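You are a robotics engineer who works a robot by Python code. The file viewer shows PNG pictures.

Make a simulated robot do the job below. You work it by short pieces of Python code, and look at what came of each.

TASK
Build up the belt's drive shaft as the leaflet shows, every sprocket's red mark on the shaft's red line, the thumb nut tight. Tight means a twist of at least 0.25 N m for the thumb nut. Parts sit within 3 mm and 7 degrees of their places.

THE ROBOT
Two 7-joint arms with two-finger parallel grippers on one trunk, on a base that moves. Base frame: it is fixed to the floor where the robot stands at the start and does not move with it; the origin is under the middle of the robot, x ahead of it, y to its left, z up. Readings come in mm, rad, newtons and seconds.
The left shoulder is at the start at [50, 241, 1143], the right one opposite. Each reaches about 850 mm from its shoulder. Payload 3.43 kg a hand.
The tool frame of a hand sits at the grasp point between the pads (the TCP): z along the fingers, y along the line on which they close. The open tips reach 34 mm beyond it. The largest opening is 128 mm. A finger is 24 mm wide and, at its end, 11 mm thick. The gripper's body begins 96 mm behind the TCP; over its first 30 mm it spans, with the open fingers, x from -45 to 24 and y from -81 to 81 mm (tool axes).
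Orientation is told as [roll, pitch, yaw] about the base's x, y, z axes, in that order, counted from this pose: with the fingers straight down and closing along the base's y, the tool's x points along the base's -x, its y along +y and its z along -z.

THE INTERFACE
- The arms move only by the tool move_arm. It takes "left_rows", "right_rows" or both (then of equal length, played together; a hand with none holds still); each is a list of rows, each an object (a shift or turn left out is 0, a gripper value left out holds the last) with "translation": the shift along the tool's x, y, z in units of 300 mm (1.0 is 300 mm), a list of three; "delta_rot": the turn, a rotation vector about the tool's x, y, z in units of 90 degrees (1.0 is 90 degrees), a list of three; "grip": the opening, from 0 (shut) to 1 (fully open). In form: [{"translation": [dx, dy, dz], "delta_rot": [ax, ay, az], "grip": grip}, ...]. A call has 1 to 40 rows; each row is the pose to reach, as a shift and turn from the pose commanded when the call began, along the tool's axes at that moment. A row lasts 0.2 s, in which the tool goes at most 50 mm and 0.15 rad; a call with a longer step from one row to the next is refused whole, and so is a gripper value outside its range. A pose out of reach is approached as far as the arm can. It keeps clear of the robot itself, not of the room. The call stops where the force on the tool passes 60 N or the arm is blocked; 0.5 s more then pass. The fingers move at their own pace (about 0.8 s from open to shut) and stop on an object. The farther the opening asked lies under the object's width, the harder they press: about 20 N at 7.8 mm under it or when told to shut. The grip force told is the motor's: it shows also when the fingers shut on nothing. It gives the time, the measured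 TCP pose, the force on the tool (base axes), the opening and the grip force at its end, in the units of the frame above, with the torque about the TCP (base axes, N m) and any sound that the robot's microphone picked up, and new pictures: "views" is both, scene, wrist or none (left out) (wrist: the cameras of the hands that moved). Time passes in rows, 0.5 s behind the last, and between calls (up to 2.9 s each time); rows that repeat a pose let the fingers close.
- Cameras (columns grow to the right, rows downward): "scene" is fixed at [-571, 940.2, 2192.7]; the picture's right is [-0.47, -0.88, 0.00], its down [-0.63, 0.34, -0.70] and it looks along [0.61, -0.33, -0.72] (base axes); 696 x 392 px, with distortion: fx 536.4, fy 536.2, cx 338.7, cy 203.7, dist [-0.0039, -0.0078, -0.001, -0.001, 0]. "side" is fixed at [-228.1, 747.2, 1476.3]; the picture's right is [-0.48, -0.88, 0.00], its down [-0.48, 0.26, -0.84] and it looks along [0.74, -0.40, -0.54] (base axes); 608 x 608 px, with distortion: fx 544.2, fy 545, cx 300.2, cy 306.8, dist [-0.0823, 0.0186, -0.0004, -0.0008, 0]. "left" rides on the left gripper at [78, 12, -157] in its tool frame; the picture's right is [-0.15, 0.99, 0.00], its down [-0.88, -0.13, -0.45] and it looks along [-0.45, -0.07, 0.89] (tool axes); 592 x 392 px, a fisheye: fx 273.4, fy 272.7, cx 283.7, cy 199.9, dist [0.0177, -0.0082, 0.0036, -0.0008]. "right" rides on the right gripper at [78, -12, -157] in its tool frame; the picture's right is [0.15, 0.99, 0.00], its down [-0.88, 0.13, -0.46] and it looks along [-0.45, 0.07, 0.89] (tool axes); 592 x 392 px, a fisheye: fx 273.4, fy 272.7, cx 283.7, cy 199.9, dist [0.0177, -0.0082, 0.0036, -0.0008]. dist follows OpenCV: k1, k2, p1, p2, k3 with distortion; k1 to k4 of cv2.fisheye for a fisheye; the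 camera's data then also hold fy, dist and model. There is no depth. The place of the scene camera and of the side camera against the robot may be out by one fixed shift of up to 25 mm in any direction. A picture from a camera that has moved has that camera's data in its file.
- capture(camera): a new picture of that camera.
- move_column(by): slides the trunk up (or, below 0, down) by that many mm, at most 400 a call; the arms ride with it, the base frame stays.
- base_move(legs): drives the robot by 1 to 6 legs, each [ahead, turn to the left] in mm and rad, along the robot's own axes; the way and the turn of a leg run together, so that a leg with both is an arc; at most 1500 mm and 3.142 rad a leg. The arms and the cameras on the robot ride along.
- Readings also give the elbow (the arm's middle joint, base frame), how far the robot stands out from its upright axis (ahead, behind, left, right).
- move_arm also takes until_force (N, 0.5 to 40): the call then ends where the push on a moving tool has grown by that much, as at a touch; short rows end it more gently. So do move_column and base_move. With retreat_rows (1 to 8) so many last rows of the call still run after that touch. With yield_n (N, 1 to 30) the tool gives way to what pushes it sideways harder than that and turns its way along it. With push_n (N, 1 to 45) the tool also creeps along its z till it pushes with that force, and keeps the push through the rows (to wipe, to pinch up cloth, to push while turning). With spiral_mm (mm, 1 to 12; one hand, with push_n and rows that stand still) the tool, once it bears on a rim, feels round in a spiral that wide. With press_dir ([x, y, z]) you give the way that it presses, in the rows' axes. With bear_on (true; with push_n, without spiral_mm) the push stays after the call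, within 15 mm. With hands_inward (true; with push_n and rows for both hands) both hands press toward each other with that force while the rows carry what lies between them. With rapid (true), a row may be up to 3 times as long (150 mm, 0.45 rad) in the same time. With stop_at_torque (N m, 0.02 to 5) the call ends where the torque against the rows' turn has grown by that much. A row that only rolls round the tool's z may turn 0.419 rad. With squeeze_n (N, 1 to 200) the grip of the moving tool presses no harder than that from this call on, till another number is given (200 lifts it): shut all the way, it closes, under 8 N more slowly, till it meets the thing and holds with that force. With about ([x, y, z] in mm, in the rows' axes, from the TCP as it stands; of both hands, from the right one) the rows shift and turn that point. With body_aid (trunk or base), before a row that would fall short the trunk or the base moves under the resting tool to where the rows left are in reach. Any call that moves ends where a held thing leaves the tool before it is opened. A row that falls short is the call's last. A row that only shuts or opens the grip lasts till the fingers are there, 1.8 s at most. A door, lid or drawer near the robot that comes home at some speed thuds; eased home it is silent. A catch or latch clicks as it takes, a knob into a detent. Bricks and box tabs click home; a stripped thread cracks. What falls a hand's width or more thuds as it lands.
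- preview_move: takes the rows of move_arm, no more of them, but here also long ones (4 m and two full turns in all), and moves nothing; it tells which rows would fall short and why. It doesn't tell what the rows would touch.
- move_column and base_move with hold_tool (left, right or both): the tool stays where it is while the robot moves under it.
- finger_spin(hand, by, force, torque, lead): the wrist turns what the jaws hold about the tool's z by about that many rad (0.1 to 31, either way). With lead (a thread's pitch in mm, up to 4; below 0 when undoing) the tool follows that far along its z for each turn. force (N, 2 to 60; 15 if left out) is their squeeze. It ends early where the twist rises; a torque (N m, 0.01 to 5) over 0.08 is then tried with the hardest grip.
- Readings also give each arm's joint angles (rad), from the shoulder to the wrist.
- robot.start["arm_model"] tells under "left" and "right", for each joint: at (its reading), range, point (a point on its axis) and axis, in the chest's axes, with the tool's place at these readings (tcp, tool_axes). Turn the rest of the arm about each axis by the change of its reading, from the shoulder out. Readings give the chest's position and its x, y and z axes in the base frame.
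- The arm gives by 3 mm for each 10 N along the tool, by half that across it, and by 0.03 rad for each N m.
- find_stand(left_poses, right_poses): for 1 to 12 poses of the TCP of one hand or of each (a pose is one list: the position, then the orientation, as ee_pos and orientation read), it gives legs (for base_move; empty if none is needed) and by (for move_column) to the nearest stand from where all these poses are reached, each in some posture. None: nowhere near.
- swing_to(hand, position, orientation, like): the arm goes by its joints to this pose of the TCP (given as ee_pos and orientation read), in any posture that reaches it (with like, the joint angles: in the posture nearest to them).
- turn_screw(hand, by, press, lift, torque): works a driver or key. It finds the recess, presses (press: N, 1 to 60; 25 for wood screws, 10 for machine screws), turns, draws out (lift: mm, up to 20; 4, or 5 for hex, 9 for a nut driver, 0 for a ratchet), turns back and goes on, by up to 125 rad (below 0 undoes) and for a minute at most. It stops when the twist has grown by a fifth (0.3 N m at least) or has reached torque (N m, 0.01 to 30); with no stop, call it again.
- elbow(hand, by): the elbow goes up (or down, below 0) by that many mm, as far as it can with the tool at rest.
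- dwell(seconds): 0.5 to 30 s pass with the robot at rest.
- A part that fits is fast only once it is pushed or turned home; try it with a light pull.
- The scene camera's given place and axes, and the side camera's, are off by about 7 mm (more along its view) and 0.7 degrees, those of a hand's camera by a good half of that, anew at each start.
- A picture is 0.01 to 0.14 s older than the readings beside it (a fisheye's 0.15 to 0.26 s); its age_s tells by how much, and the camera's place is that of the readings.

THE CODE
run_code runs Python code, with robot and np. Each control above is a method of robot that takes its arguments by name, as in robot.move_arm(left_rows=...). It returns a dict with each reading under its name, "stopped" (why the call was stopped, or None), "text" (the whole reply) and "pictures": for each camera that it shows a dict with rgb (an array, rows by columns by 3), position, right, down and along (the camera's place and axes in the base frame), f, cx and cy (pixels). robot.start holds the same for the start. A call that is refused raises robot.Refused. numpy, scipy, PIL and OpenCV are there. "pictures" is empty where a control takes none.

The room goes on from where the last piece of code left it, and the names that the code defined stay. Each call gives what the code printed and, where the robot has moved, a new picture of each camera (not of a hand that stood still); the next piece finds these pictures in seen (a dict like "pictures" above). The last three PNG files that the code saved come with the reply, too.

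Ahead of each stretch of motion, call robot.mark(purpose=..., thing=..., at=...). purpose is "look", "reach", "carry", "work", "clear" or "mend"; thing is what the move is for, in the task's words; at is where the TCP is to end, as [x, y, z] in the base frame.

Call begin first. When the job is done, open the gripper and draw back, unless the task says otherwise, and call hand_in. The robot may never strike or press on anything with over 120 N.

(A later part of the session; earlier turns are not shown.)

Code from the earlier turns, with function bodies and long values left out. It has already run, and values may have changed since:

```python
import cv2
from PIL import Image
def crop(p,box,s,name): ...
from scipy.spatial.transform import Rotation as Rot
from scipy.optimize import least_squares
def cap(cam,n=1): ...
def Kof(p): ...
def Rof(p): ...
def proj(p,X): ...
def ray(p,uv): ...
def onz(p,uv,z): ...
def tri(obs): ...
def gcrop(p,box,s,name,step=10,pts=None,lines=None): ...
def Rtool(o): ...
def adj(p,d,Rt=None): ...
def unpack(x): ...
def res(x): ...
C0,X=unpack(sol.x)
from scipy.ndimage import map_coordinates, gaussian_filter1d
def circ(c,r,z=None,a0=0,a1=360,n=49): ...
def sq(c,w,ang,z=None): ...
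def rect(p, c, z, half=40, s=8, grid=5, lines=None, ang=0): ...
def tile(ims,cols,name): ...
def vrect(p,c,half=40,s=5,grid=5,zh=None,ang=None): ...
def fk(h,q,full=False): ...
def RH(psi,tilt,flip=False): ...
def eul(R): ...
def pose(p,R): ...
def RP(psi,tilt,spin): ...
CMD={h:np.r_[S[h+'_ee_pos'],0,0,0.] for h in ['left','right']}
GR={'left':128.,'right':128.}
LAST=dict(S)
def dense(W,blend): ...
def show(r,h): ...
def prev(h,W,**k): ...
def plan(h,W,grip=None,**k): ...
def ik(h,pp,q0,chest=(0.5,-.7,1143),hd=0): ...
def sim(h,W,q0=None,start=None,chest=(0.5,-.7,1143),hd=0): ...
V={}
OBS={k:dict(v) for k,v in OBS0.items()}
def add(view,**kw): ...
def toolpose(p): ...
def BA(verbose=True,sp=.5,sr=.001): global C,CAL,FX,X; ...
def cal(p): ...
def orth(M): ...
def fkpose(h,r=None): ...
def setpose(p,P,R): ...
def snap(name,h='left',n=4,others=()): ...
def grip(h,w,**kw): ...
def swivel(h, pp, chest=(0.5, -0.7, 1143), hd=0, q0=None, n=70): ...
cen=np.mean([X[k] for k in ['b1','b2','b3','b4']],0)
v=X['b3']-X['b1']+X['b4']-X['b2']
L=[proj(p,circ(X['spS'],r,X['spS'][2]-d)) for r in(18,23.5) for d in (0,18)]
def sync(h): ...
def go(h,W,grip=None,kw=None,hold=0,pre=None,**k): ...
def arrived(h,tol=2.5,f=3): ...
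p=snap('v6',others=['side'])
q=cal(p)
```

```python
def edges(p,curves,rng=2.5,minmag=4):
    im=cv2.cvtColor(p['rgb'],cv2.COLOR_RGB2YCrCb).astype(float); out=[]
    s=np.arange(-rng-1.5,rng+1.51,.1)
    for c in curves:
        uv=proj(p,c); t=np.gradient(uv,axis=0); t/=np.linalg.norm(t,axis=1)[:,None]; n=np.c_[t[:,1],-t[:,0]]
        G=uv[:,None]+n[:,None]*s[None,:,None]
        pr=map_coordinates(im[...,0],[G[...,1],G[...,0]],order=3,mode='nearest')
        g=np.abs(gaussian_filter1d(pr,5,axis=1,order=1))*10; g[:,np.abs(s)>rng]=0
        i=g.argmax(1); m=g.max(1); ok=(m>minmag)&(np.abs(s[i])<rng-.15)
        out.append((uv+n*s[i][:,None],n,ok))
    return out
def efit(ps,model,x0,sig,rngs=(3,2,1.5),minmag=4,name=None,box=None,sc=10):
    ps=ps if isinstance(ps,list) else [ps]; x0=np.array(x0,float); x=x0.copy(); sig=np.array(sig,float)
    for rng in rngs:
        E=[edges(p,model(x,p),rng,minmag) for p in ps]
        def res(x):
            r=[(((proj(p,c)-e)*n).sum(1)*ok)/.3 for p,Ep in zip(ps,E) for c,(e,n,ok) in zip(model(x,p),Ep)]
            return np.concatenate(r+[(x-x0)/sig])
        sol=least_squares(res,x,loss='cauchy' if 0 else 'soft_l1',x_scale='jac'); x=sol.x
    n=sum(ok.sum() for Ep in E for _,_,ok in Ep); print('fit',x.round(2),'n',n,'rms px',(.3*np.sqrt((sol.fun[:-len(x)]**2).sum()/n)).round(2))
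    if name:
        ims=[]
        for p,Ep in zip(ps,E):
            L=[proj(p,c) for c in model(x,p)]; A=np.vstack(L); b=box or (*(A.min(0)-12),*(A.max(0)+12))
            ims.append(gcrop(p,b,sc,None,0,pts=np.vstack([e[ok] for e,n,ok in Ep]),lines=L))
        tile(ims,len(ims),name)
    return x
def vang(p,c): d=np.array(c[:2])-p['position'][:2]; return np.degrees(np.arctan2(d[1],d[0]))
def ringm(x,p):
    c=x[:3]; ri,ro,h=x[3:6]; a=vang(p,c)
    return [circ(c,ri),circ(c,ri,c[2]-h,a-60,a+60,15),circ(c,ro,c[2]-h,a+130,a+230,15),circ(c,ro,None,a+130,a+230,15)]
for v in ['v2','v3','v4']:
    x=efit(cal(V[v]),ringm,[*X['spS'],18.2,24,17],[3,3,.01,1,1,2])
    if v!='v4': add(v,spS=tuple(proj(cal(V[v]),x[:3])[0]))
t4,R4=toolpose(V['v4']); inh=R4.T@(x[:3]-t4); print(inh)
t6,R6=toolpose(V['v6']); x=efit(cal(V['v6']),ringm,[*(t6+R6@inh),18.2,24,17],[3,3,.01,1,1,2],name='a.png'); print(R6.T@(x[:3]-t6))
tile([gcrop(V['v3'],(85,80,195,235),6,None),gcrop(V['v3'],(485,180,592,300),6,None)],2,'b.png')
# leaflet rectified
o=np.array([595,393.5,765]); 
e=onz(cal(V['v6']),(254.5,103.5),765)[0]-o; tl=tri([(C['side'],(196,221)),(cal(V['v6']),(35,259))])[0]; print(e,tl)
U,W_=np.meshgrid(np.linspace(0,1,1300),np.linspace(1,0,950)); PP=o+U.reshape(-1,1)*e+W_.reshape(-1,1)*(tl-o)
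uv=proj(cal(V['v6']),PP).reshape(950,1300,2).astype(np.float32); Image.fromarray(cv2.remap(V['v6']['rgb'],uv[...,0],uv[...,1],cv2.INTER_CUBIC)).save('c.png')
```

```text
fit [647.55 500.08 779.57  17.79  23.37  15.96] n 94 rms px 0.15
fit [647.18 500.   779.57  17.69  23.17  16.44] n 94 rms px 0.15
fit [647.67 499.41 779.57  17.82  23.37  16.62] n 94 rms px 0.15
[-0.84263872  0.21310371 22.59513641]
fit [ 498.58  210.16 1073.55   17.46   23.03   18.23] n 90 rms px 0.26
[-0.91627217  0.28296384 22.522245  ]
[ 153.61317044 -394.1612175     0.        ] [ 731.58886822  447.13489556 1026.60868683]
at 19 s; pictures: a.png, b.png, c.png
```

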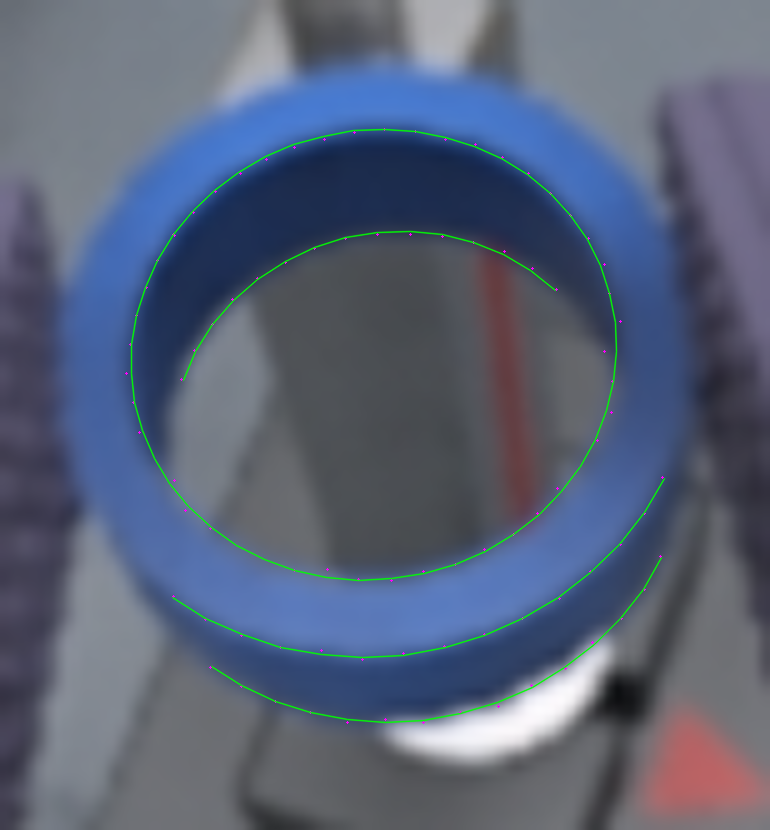

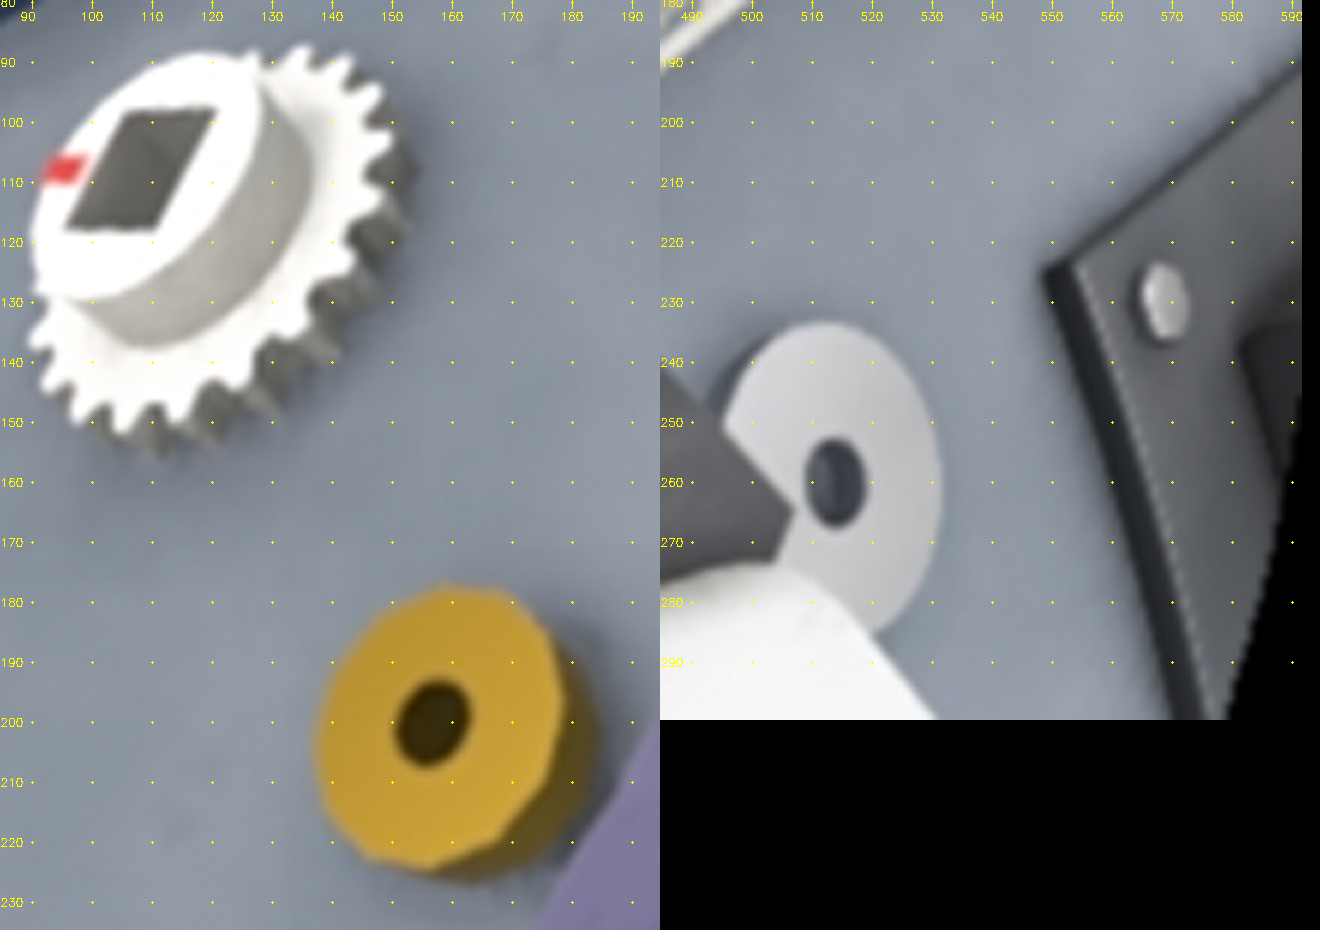

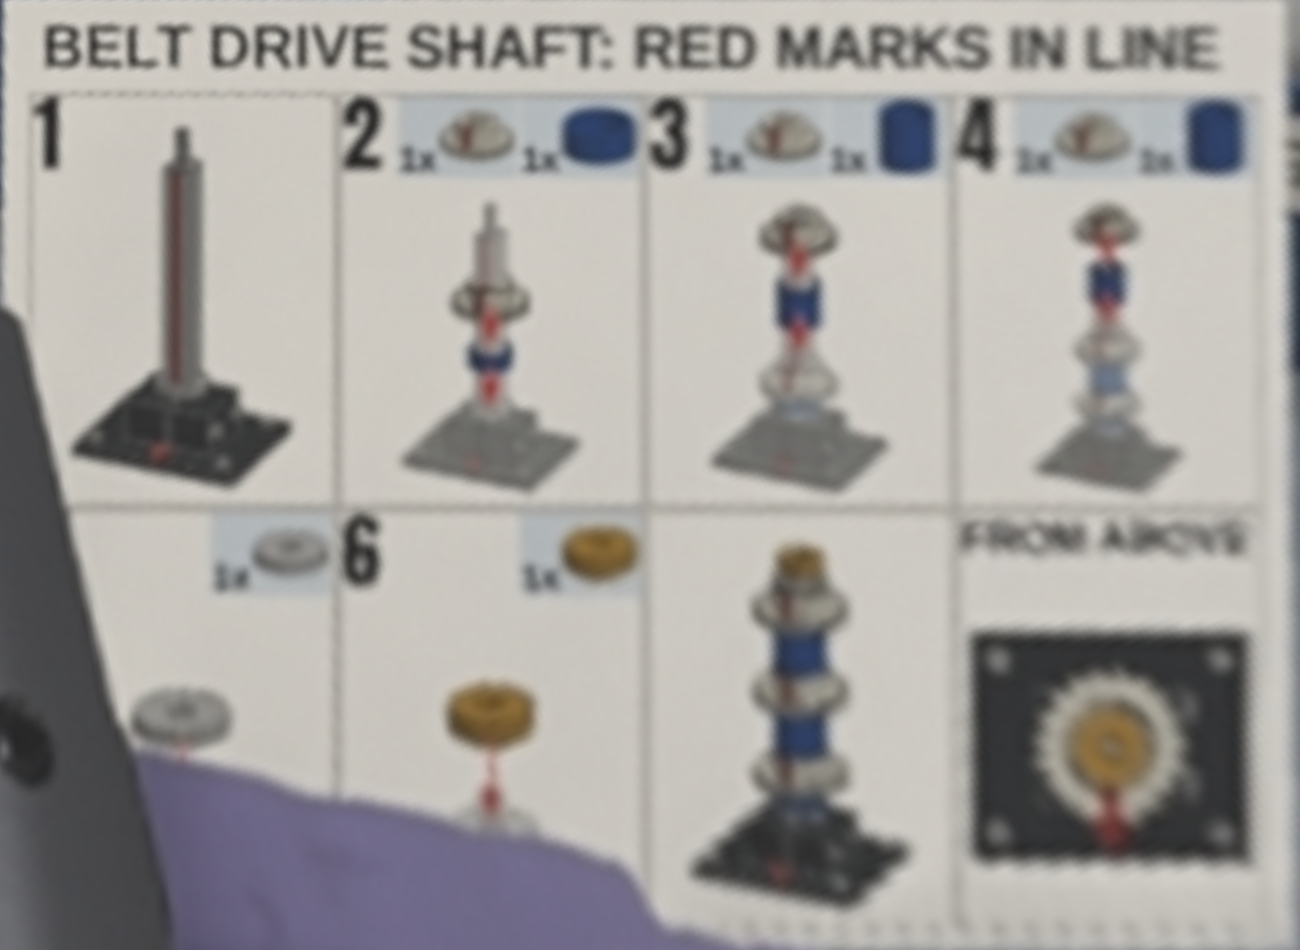

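```python
add('v3',k3=(108,108),nut=(156.7,200.3),wash=(513.9,260.1),b3=(568.8,229.8),pc3=(553.3,223))
add('v6',b3=(259.9,234.7),b1=(306.9,252.1),arrow=(325,223.2),pc3=(250.5,239.6))
BA(sp=.5,sr=.001)
cen=np.mean([X[k] for k in ['b1','b2','b3','b4']],0); print(cen)
for z in (1043,1045,1047): print(onz(C['v6'],(278.8,133.4),z),onz(cal(V['v6']),(278.8,133.4),z))
x=efit(cal(V['v4']),ringm,[*X['spS'],18.2,24,17],[3,3,.01,1,1,2]); inh=R4.T@(x[:3]-t4); print(inh,x[:3]-t4)
def par(R,ref):
    # split R as small tilt error * RP(ref)
    return R@RP(*ref[3:]).T
_plan2=plan
def plan(h,W,grip=None,rebase=True,**k):
    rows,Q=_plan2(h,W,grip,**k)
    if rebase and k.get('start') is None:
        P,R=fkpose(h); c0=CMD[h]; dP=P-c0[:3]; dR=Rot.from_matrix(R@RP(*c0[3:]).T).as_rotvec(); pv=np.zeros(3); n=len(rows)
        for i,(r,q) in enumerate(zip(rows,Q)):
            w=max(0,1-(i+1)/max(1,.6*n))
            r['translation']=[float(v) for v in R.T@(q[:3]+w*dP-P)/300]
            v=Rot.from_matrix(R.T@Rot.from_rotvec(w*dR).as_matrix()@RP(*q[3:])).as_rotvec()/(np.pi/2); m=np.linalg.norm(v)
            if m>1e-6 and np.linalg.norm(v/m*(m-4)-pv)<np.linalg.norm(v-pv): v=v/m*(m-4)
            r['delta_rot']=[float(a) for a in v]; pv=v
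    return rows,Q
def at(top,ang,inh): return np.r_[np.array(top,float)-RP(*ang)@inh,ang]
AN=[-51,45,-180]
print(at([*cen[:2],1035],AN,inh))
```

```text
left rms 0.26 [] [ 0.2889 -0.1059  0.0661 -0.0002 -0.0009  0.0014]
r1 rms 0.14 [] [-0.3967 -0.0645  0.109  -0.0002  0.0007 -0.0001]
right rms 0.24 [] [ 0.1921  0.1442 -0.1414  0.0003 -0.0007 -0.    ]
scene rms 0.13 [] 
side rms 0.26 [('pc3', array([-0.1, -1. ])), ('lf2', array([-0.7, -0.2]))] 
v1 rms 0.17 [] [ 0.0862 -0.0706  0.0657 -0.0002 -0.0004 -0.0001]
v2 rms 0.11 [] [ 0.1455  0.0614  0.4368 -0.      0.0005 -0.0007]
v3 rms 0.1 [] [ 0.0289 -0.1231 -0.7005 -0.0002 -0.     -0.0002]
v6 rms 0.16 [] [ 0.0014  0.2149  0.0011  0.0004  0.     -0.0001]
fing left [[-0.3, 0.0], [0.8, -0.7], [-0.2, 0.1], [-0.0, 0.1]]
fing right [[0.2, 0.3], [0.1, 0.2], [0.1, -0.4], [-0.1, -0.2]]
fing v1 [[-0.5, 0.1], [-0.3, 0.0], [-0.4, -0.1], [0.5, 0.5]]
cal {'left': array([-1.5395,  5.4206,  0.6795, -0.0025, -0.0079, -0.0017]), 'right': array([ 1.7318,  0.4048,  3.5513,  0.0016, -0.0061,  0.0002])} [0.3792 0.5359 1.4634 0.0015 0.0014 0.0015] [-10.24  -1.09  -4.43   1.35  -0.25  -0.27]
b1 [477.3 218.2 773.8] [0.7 0.5 1.6]
b2 [502.3 100.9 773.8] [0.8 0.6 1.6]
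b3 [565.6 236.8 773.8] [0.8 0.5 1.6]
b4 [590.3 118.9 773.8] [0.9 0.7 1.7]
wash [556.5 318.5 768.1] [0.8 0.6 1.7]
spA [422.   90.8 804.9] [0.8 0.5 1.6]
spB [316.3 590.3 804.8] [0.9 0.8 1.6]
k1 [419.5 392.2 790.2] [0.8 0.6 1.6]
k2 [466.  538.8 790.2] [1.  0.7 1.6]
k3 [750.  666.1 790.2] [1.2 0.8 1.6]
nut [645.9 602.2 777.5] [0.9 0.6 1.7]
spS [647.7 500.  778.7] [1.  0.4 1.9]
arrow [477.4 156.6 768.9] [0.8 0.5 1.6]
pc1 [459.9 229.2 768.8] [0.9 0.6 1.7]
pc2 [491.   84.2 768.7] [0.9 0.6 1.7]
pc3 [576.6 253.8 768.7] [0.8 0.5 1.6]
lf1 [595.5 393.6 763.5] [1.2 0.7 2.1]
lf2 [775.1 464.5 762.6] [2.2 0.6 2.7]
[533.85295039 168.68784295 773.76952765]
[[ 535.3962032   166.89441649 1043.        ]] [[ 535.60681055  166.58824945 1043.        ]]
[[ 534.53066169  167.80833673 1045.        ]] [[ 534.7405678   167.50313932 1045.        ]]
[[ 533.66512018  168.72225696 1047.        ]] [[ 533.87432505  168.41802919 1047.        ]]
fit [647.95 499.44 778.66  17.96  23.55  16.69] n 94 rms px 0.15
[-1.28238492  0.18877655 23.44201725] [ 15.66959894  -0.1946454  -17.48239408]
[ 524.1386937   180.98391981 1052.48279244  -51.           45.         -180.        ]
at 19 s; pictures: none, as the robot has not moved
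```

```python
SH=np.array([533.9,168.5])
r=go('left',[at([*SH,1076],AN,inh),at([*SH,1035],AN,inh)],step=18,blend=12)
p=snap('v7'); q=cal(p)
t,R=toolpose(p); print(t+R@inh)
gcrop(p,(240,135,330,225),12,'a.png',10,lines=[proj(q,sq(SH,25,11.85,1012)),proj(q,circ([*SH,1047],5))])
```

```text
7 rows
left t 21.1 pos [ 523.9  182.1 1053.1] err [-0.3  1.3  0.6] roterr deg [ 0.09 -0.44  0.03]
   F [-0.2, 0.2, -0.3] T [0.0, 0.01, 0.01] grip 44.9 18.2 q [-0.389, 2.36, 0.63, 1.702, -0.511, 0.834, -0.494] elbow [151.7, 453.2, 1207.9] chest [0.6, -0.1, 1002.9] stopped None
    {"left joints allow a turn about the tool's z of": [2.793, -3.84]}
   fk-cmd [ 0.35  1.66 -0.39]
v7 fk-cmd [ 0.35  1.66 -0.39] [ 0.08 -0.38 -0.  ] ee-fk [-0.6 -0.4  1. ] cam-fk [0.3 0.5 0.3]
[ 534.36944073  170.18182644 1034.65386541]
at 21 s; pictures: scene, left, side, a.png
```

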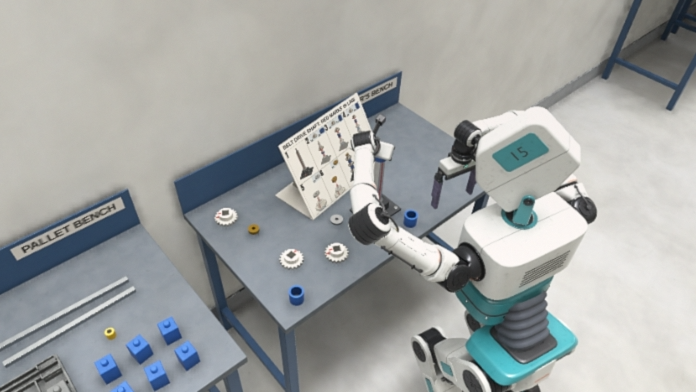

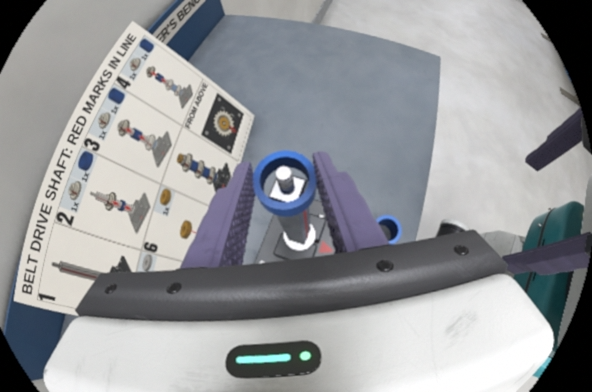

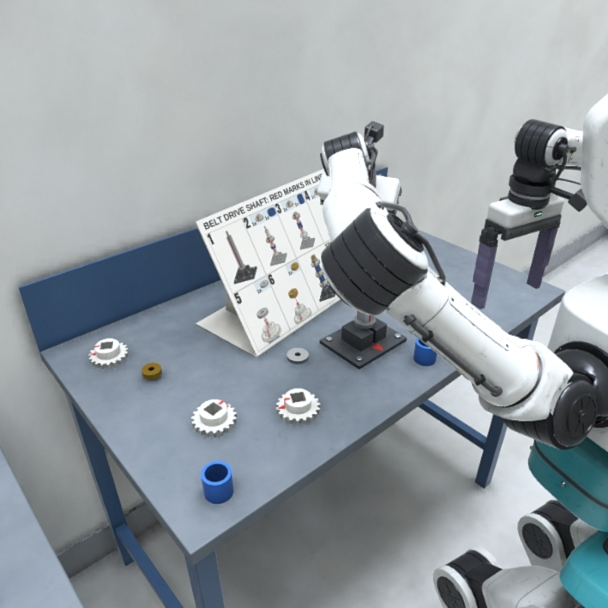

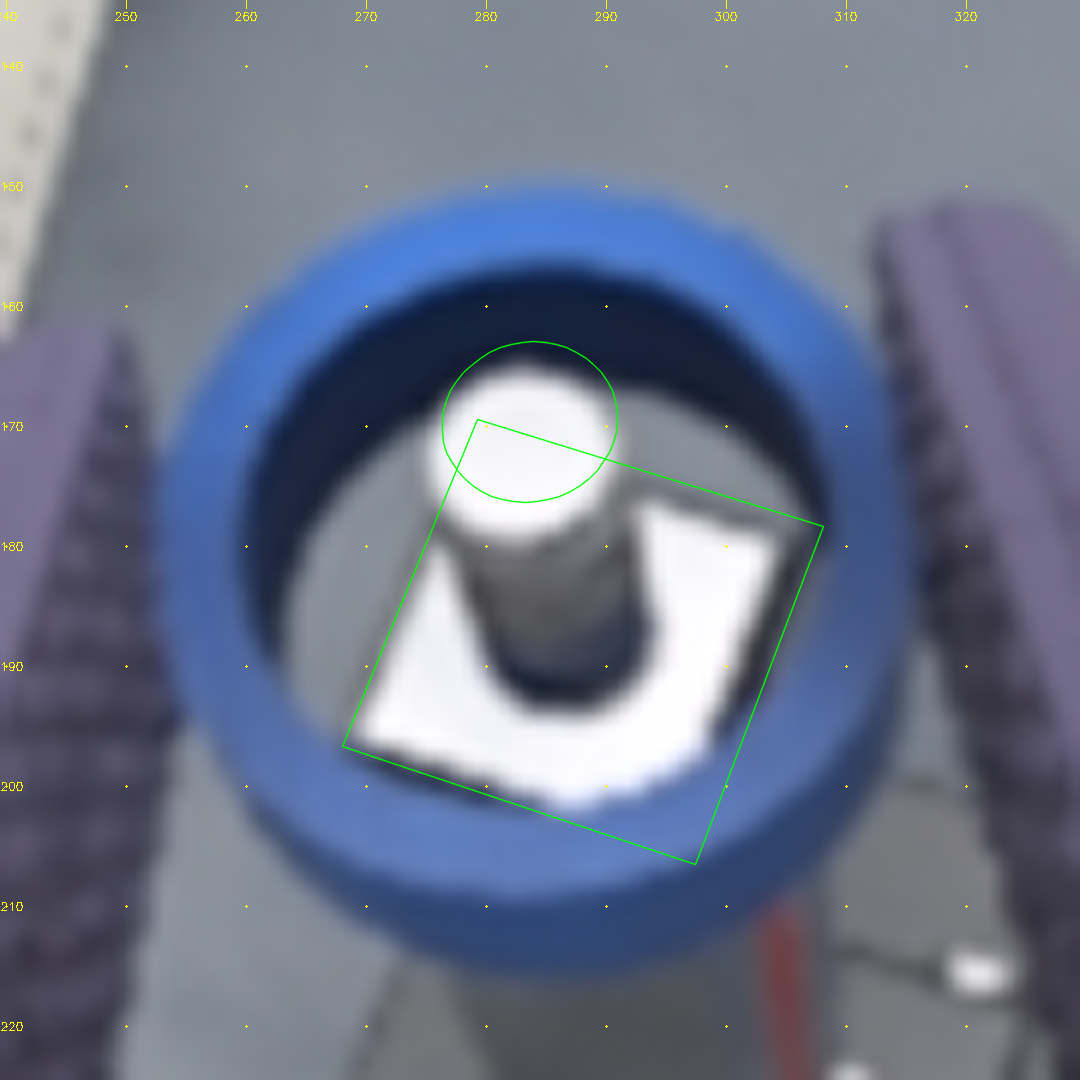

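```python
p=V['v7']; q=cal(p)
def seg(a,b,n=10,t0=0.15,t1=.85): return a+(b-a)*np.linspace(t0,t1,n)[:,None]
def topm(x,p):
    s=sq(x[:3],x[3],x[4]); # corners: 0:(+,+) 1:(-,+) 2:(-,-) 3:(+,-)
    return [seg(s[0],s[1],10,.1,.6),seg(s[1],s[2],10,.35,.9),seg(s[2],s[3],8,.08,.4),seg(s[3],s[0],10,.45,.9)]
xt=efit(q,topm,[*SH,1013,22,11.85],[3,3,.01,2,3],name='a.png')
xs=efit(q,lambda x,p:[circ(x[:3],x[3],None,n=25)],[*onz(q,(283,172.3),1046)[0],5],[3,3,.01,1])
xs6=efit(cal(V['v6']),lambda x,p:[circ(x[:3],x[3],None,n=25)],[*onz(cal(V['v6']),(278.8,133.4),1046)[0],5],[3,3,.01,1],rngs=(1.5,1.2))
print(tri([(q,proj(q,xs[:3])[0]),(cal(V['v6']),proj(cal(V['v6']),xs6[:3])[0])]))
t,R=toolpose(p); xr=efit(q,ringm,[*(t+R@inh),18,23.5,17],[3,3,.01,1,1,2])
gcrop(p,(250,200,410,270),9,'b.png',10,pts=proj(q,[X[k] for k in X]),lines=[proj(q,circ([*SH,818],22))])
tile([gcrop(V[v],b,6,None) for b in [(215,85,275,145),(405,35,465,95),(120,5,180,65)] for v in ['v6','v7']],4,'c.png')
```

```text
fit [ 534.2   169.55 1013.     21.87   11.57] n 38 rms px 0.12
fit [ 533.59  170.14 1046.      5.21] n 25 rms px 0.12
fit [ 534.45  168.16 1046.      5.06] n 25 rms px 0.17
(array([ 529.48599818,  173.72242064, 1057.89838006]), [array([ 0.4, -0. ]), array([-0.3,  0. ])])
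fit [ 534.61  169.93 1034.65   17.28   23.75   17.73] n 85 rms px 0.48
at 21 s; pictures: a.png, b.png, c.png
```

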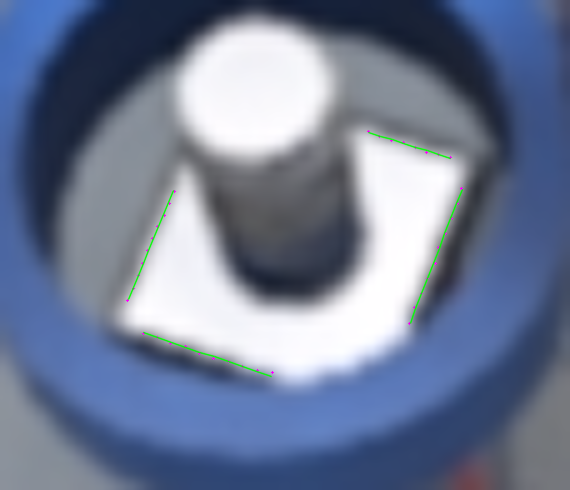

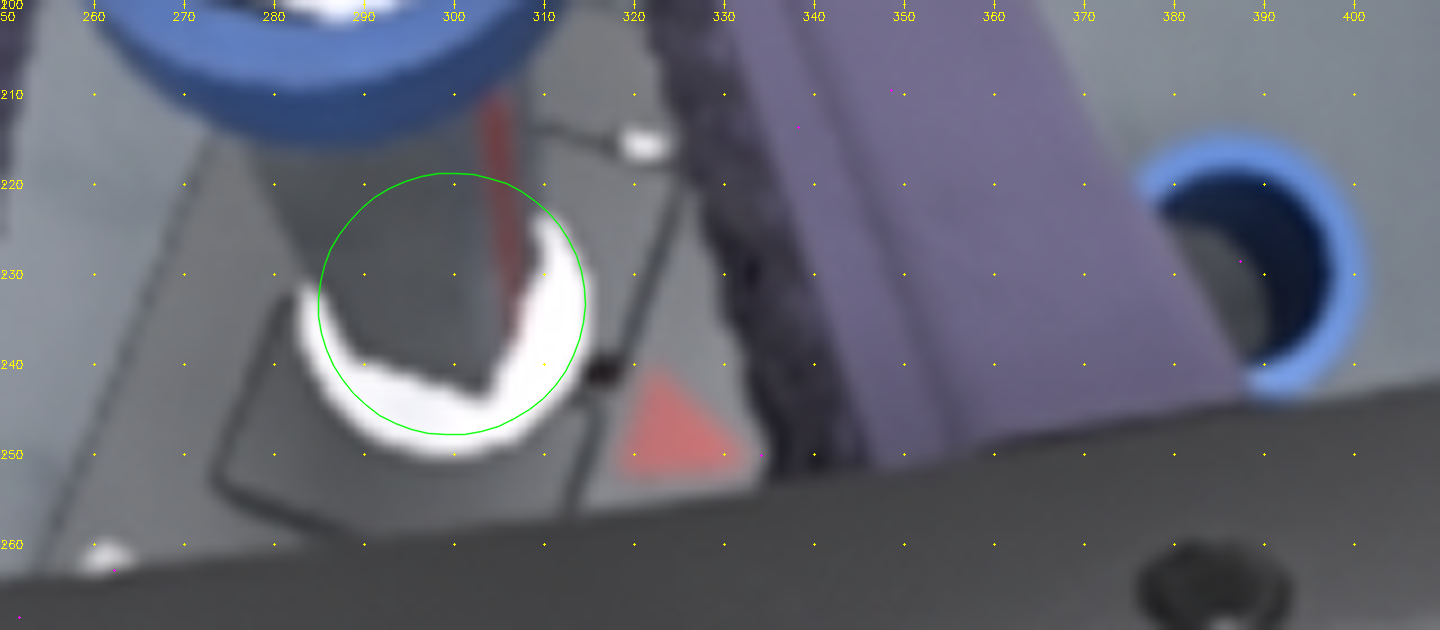

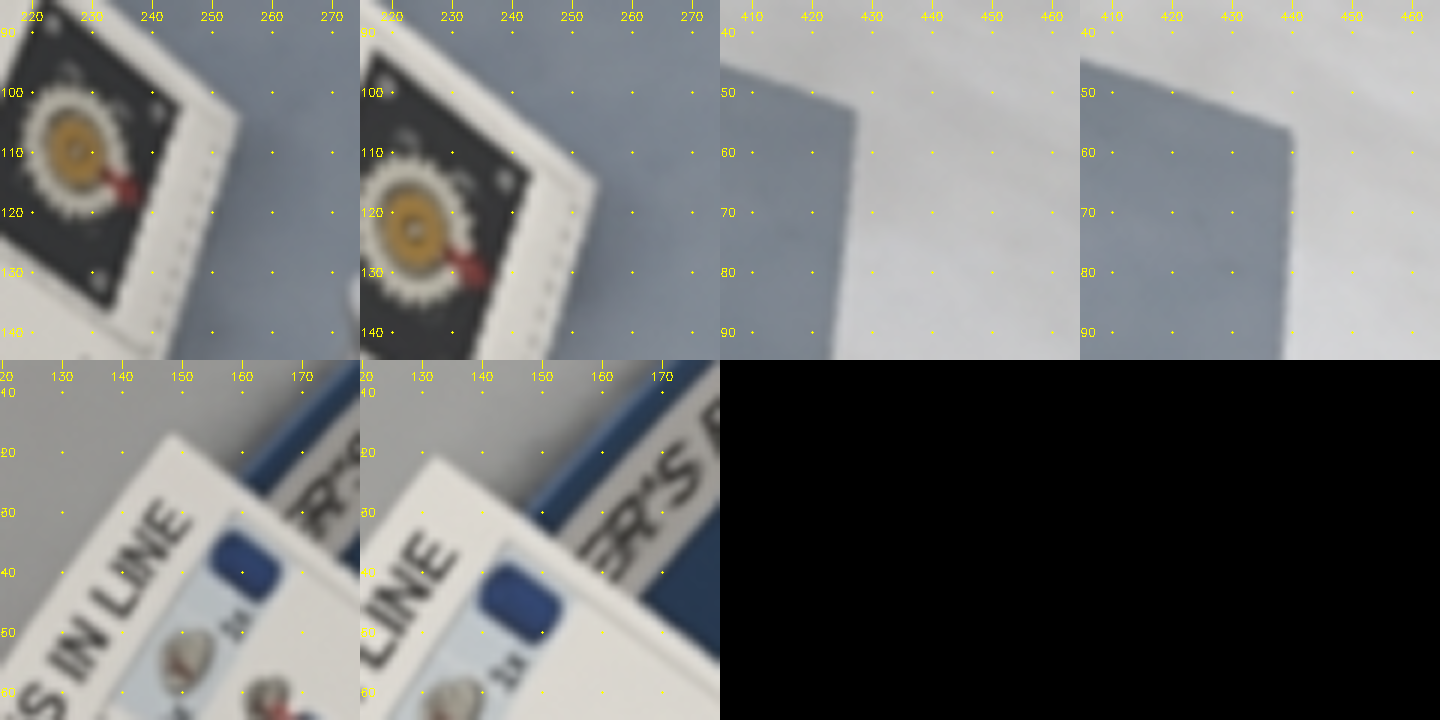

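```python
def rel(h,*ds): return [CMD[h]+np.r_[d,np.zeros(6-len(d))] for d in ds]
r=go('left',rel('left',[-.3,-.4,-4],[-.9,-.4,-203]),step=6,blend=2,rebase=False,kw=dict(until_force=4))
print(r['text'][:300])
p=snap('v8',others=['side','scene']); q=cal(p); t,R=toolpose(p); print(t+R@inh)
pr=snap('r2','right')
tile([gcrop(p,(220,60,360,240),5,None),gcrop(V['v8_side'],(320,260,420,380),7,None)],2,'a.png')
```

```text
36 rows
left t 22.1 pos [ 523.8  182.6 1053. ] err [  0.5   2.2 203.5] roterr deg [ 0.09 -0.44  0.03]
   F [-0.3, 0.5, -0.1] T [0.0, 0.0, 0.03] grip 44.9 19.1 q [-0.389, 2.361, 0.628, 1.703, -0.511, 0.831, -0.492] elbow [151.7, 453.2, 1207.9] chest [0.6, -0.1, 1002.9] stopped stopped in row 3 (left hand): the force on the tool changed by as much as was asked; the commanded pose now lies on the row's line, as far along as the tool got
    {"left joints allow a turn about the tool's z of": [2.793, -3.84], 'stopped in row 3 (left hand)': "the force on the tool changed by as much as was asked; the commanded pose now lies on the row's line, as far along as the tool got"}
   fk-cmd [  1.62   2.07 201.99]
time: 22.1
left_ee_pos: [523.8, 182.6, 1053.0]
left_orientation: [-0.01, 0.789, 2.245]
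left_force: [-0.3, 0.5, -0.1]
left_wrist_torque: [0.0, 0.0, 0.03]
left_grip_width: 44.9
left_finger_force: 19.1
left_joint angles: [-0.389, 2.361, 0.628, 1.703, -0.511, 0.831, -0.492]
left_elbow: [151.7, 453.2, 12
v8 fk-cmd [  1.62   2.07 201.99] [ 0.05 -0.35  0.14] ee-fk [-1.1  0.1  1.5] cam-fk [ 0.4 -1.2 -0.4]
[ 534.75807679  170.20967553 1034.0427784 ]
r2 fk-cmd [ 0.54 -1.2  -1.18] [-0.02  0.04  0.09] ee-fk [-1.6  1.8  0.8] cam-fk [ 0.4  1.6 -1. ]
at 22 s; pictures: scene, side, a.png
```

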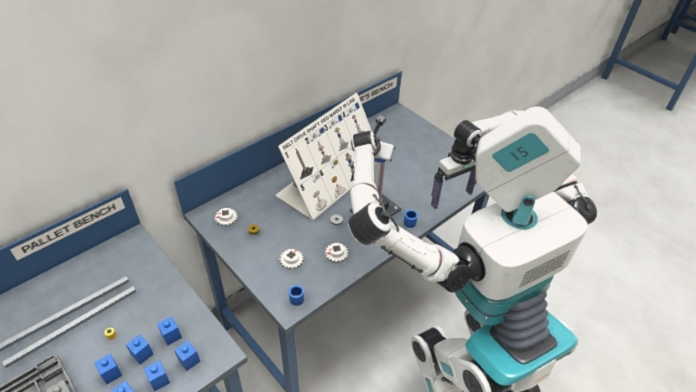

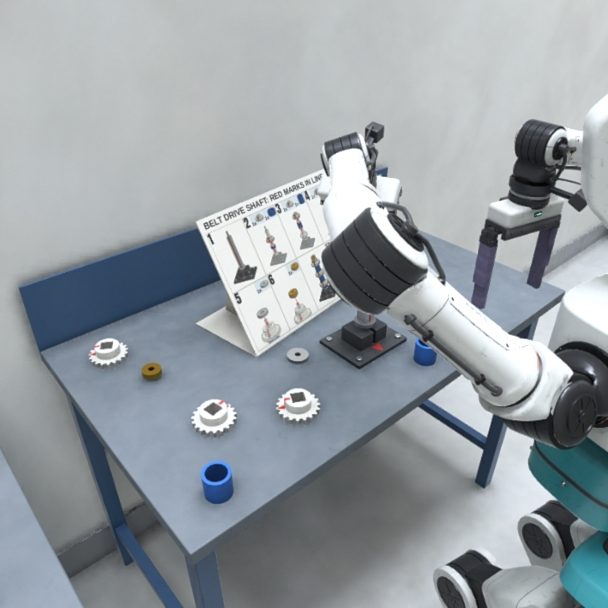

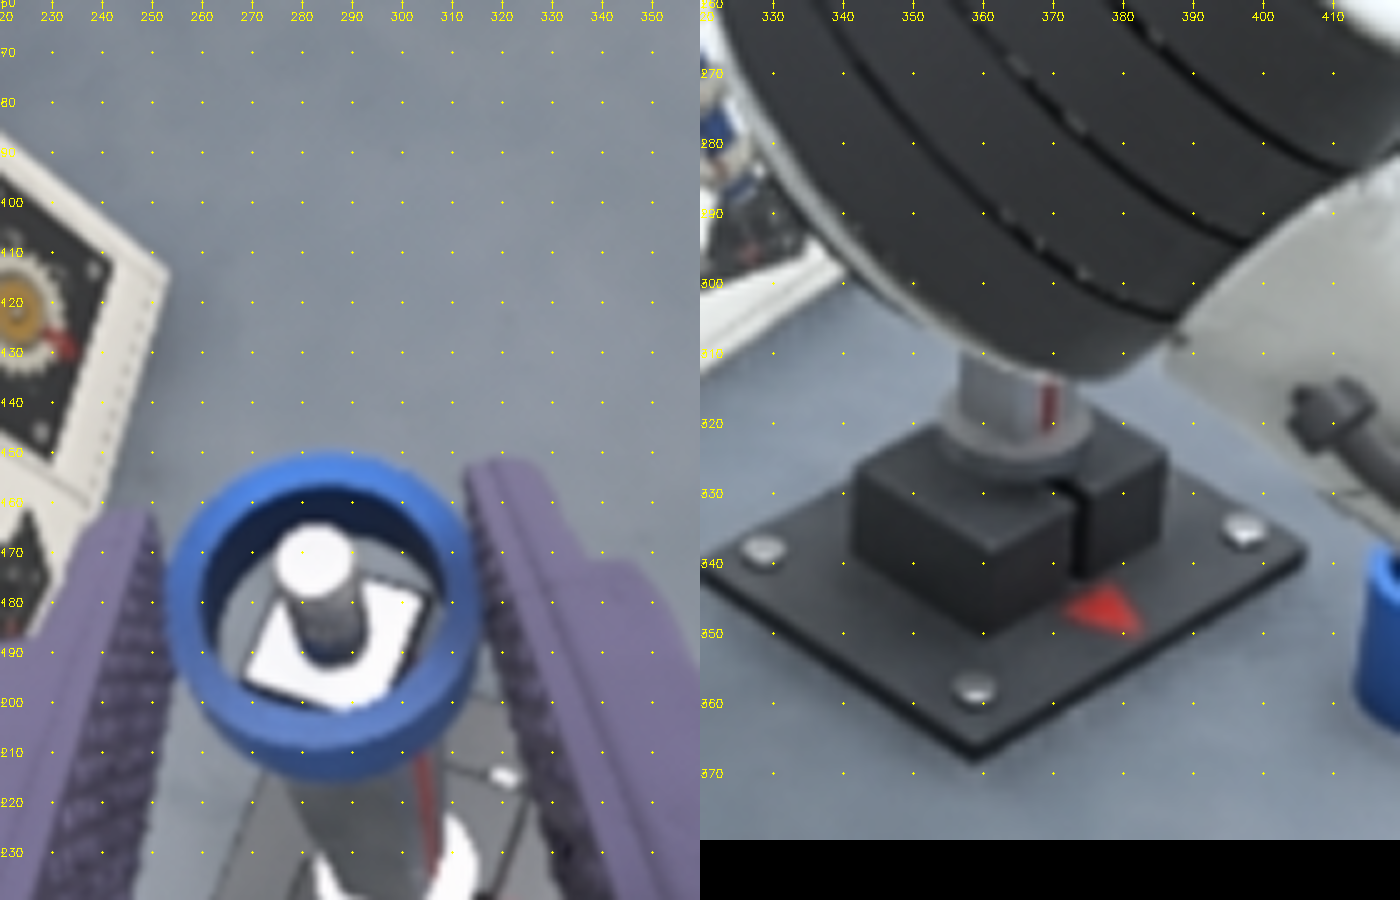

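```python
CMD['left'][:3]=V['v7']['cmd'][:3]+[-.1,-.1,-1]
q=C['v1']
L=[proj(q,sq([533.85,168.7],25,11.85,z)) for z in (818,1015)]+[proj(q,sq([533.85,168.7],22,11.85,1016.5))]+[proj(q,circ([533.85,168.7,z],5)) for z in (1016.5,1047)]+[proj(q,circ([533.85,168.7,818],23.5))]
q2=dict(C['side'],rgb=V['r1_side']['rgb'])
L2=[proj(q2,sq([533.85,168.7],25,11.85,z)) for z in (818,1015)]+[proj(q2,circ([533.85,168.7,z],5)) for z in (1016.5,1047)]
tile([gcrop(q,(535,88,585,138),14,None,0,lines=L),gcrop(q,(450,155,500,205),14,None,0,lines=L),gcrop(q,(535,88,585,138),14,None,0),gcrop(q2,(355,212,388,245),21,None,0,lines=L2)],2,'a.png')
for v in ['v7','v8']:
    q=cal(V[v]); t,R=toolpose(V[v]); print(v,'ring top',t+R@inh)
    xt=efit(q,topm,[533.4,170.5,1016.5,22,11.85],[3,3,.01,2,3])
    xs=efit(q,lambda x,p:[circ(x[:3],x[3],None,n=25)],[*onz(q,(283,172),1047)[0],5],[3,3,.01,1])
L=[proj(q,circ(t+R@inh-[0,0,d],18)) for d in (0,16.7)]+[proj(q,sq(xt,25,11.85,1015))]
gcrop(q,(245,142,325,222),12,'b.png',0,lines=L)
```

```text
v7 ring top [ 534.36944073  170.18182644 1034.65386541]
fit [ 533.24  170.49 1016.5    21.5    11.64] n 38 rms px 0.11
fit [ 533.26  170.44 1047.      5.18] n 25 rms px 0.12
v8 ring top [ 534.75807679  170.20967553 1034.0427784 ]
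fit [ 534.23  170.35 1016.5    21.68   12.03] n 38 rms px 0.11
fit [ 534.13  170.37 1047.      5.27] n 25 rms px 0.16
at 22 s; pictures: a.png, b.png
```

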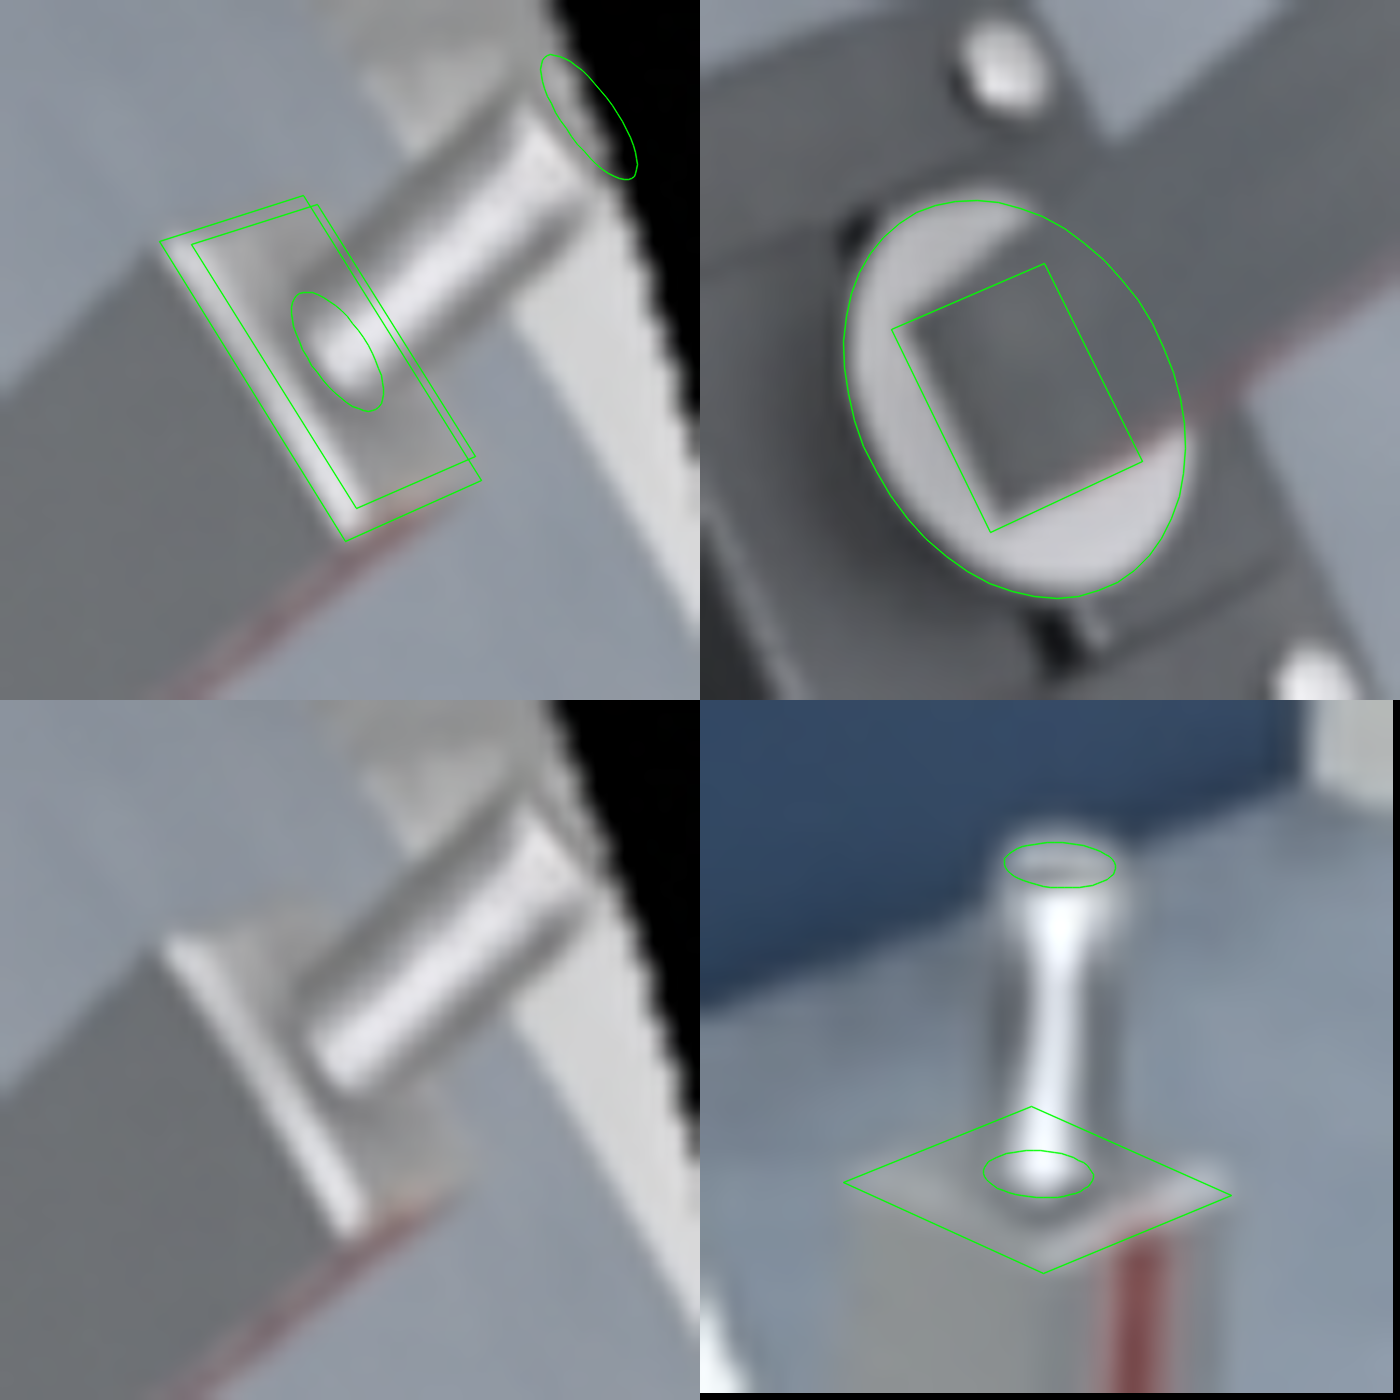

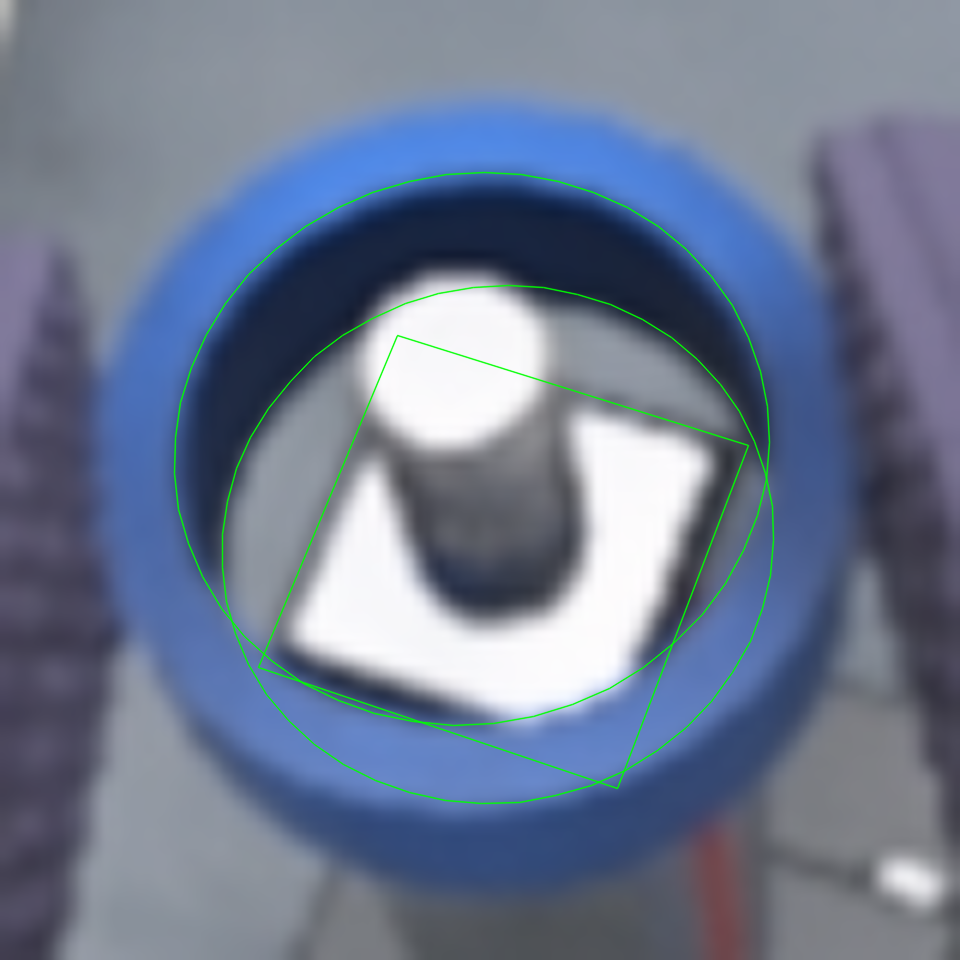

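```python
L=[proj(q,circ(t+R@inh-[0,0,d],r_)) for d in (0,16.7) for r_ in (18,23.5)]
tile([gcrop(V[v],(245,142,325,222),9,None,0,lines=L) for v in ['v4','v6','v7','v8']],2,'a.png')
for v in ['v4','v6','v7','v8']:
    g=cv2.cvtColor(V[v]['rgb'],cv2.COLOR_RGB2GRAY); print(v,g[148:172,283],g[198:220,276]); print('   ',g[178,250:266],g[178,304:320])
```

```text
v4 [145 147 147 147 147 150 148 134  94  50  38  40  40  39  39  37  38  49  79 105 111 112 113 114] [122 123 126 136 144 147 148 149 150 150 130  91  58  47  48  58  82 112 125 128 128 127]
    [ 73  72  87 115 122 121 122 124 119  84  53  43  43  41  46  69] [107 105  96  77  65  92 109 112 110 110 109 104  94  80  76  83]
v6 [ 87  97 108 114 116 117 118 115  94  64  43  41  42  43  43  43  44  44  47  60  76  79  78  77] [107 106 109 117 121 121 120 121 123 121 107  84  71  70  71  71  79  97 104 102 101 100]
    [68 71 76 86 93 95 96 96 94 83 67 55 51 49 48 55] [99 96 86 72 62 70 76 77 77 77 75 71 64 59 61 69]
v7 [138 137 132 127 124 123 124 123 102  68  38  32  33  33  32  31  47 104 179 234 244 242 242 245] [164  83  64 102 121 125 125 125 126 125 110  85  70  68  69  69  78  98 109 113 115 115]
    [ 70  73  79  89  95  98  99 100  98  84  63  45  40  40  38  47] [121 121 104  74  52  68  80  82  81  81  80  73  65  62  65  75]
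v8 [145 145 141 134 129 130 131 130 108  72  40  34  36  36  35  33  87 178 237 247 246 247 248 247] [133  61  64 107 127 131 131 129 132 130 116  89  74  72  73  74  81 100 112 117 121 122]
    [ 74  77  85  97 103 105 105 107 105  90  67  49  44  43  41  51] [86 83 77 60 52 72 83 85 84 84 82 76 69 66 70 80]
at 22 s; pictures: a.png
```

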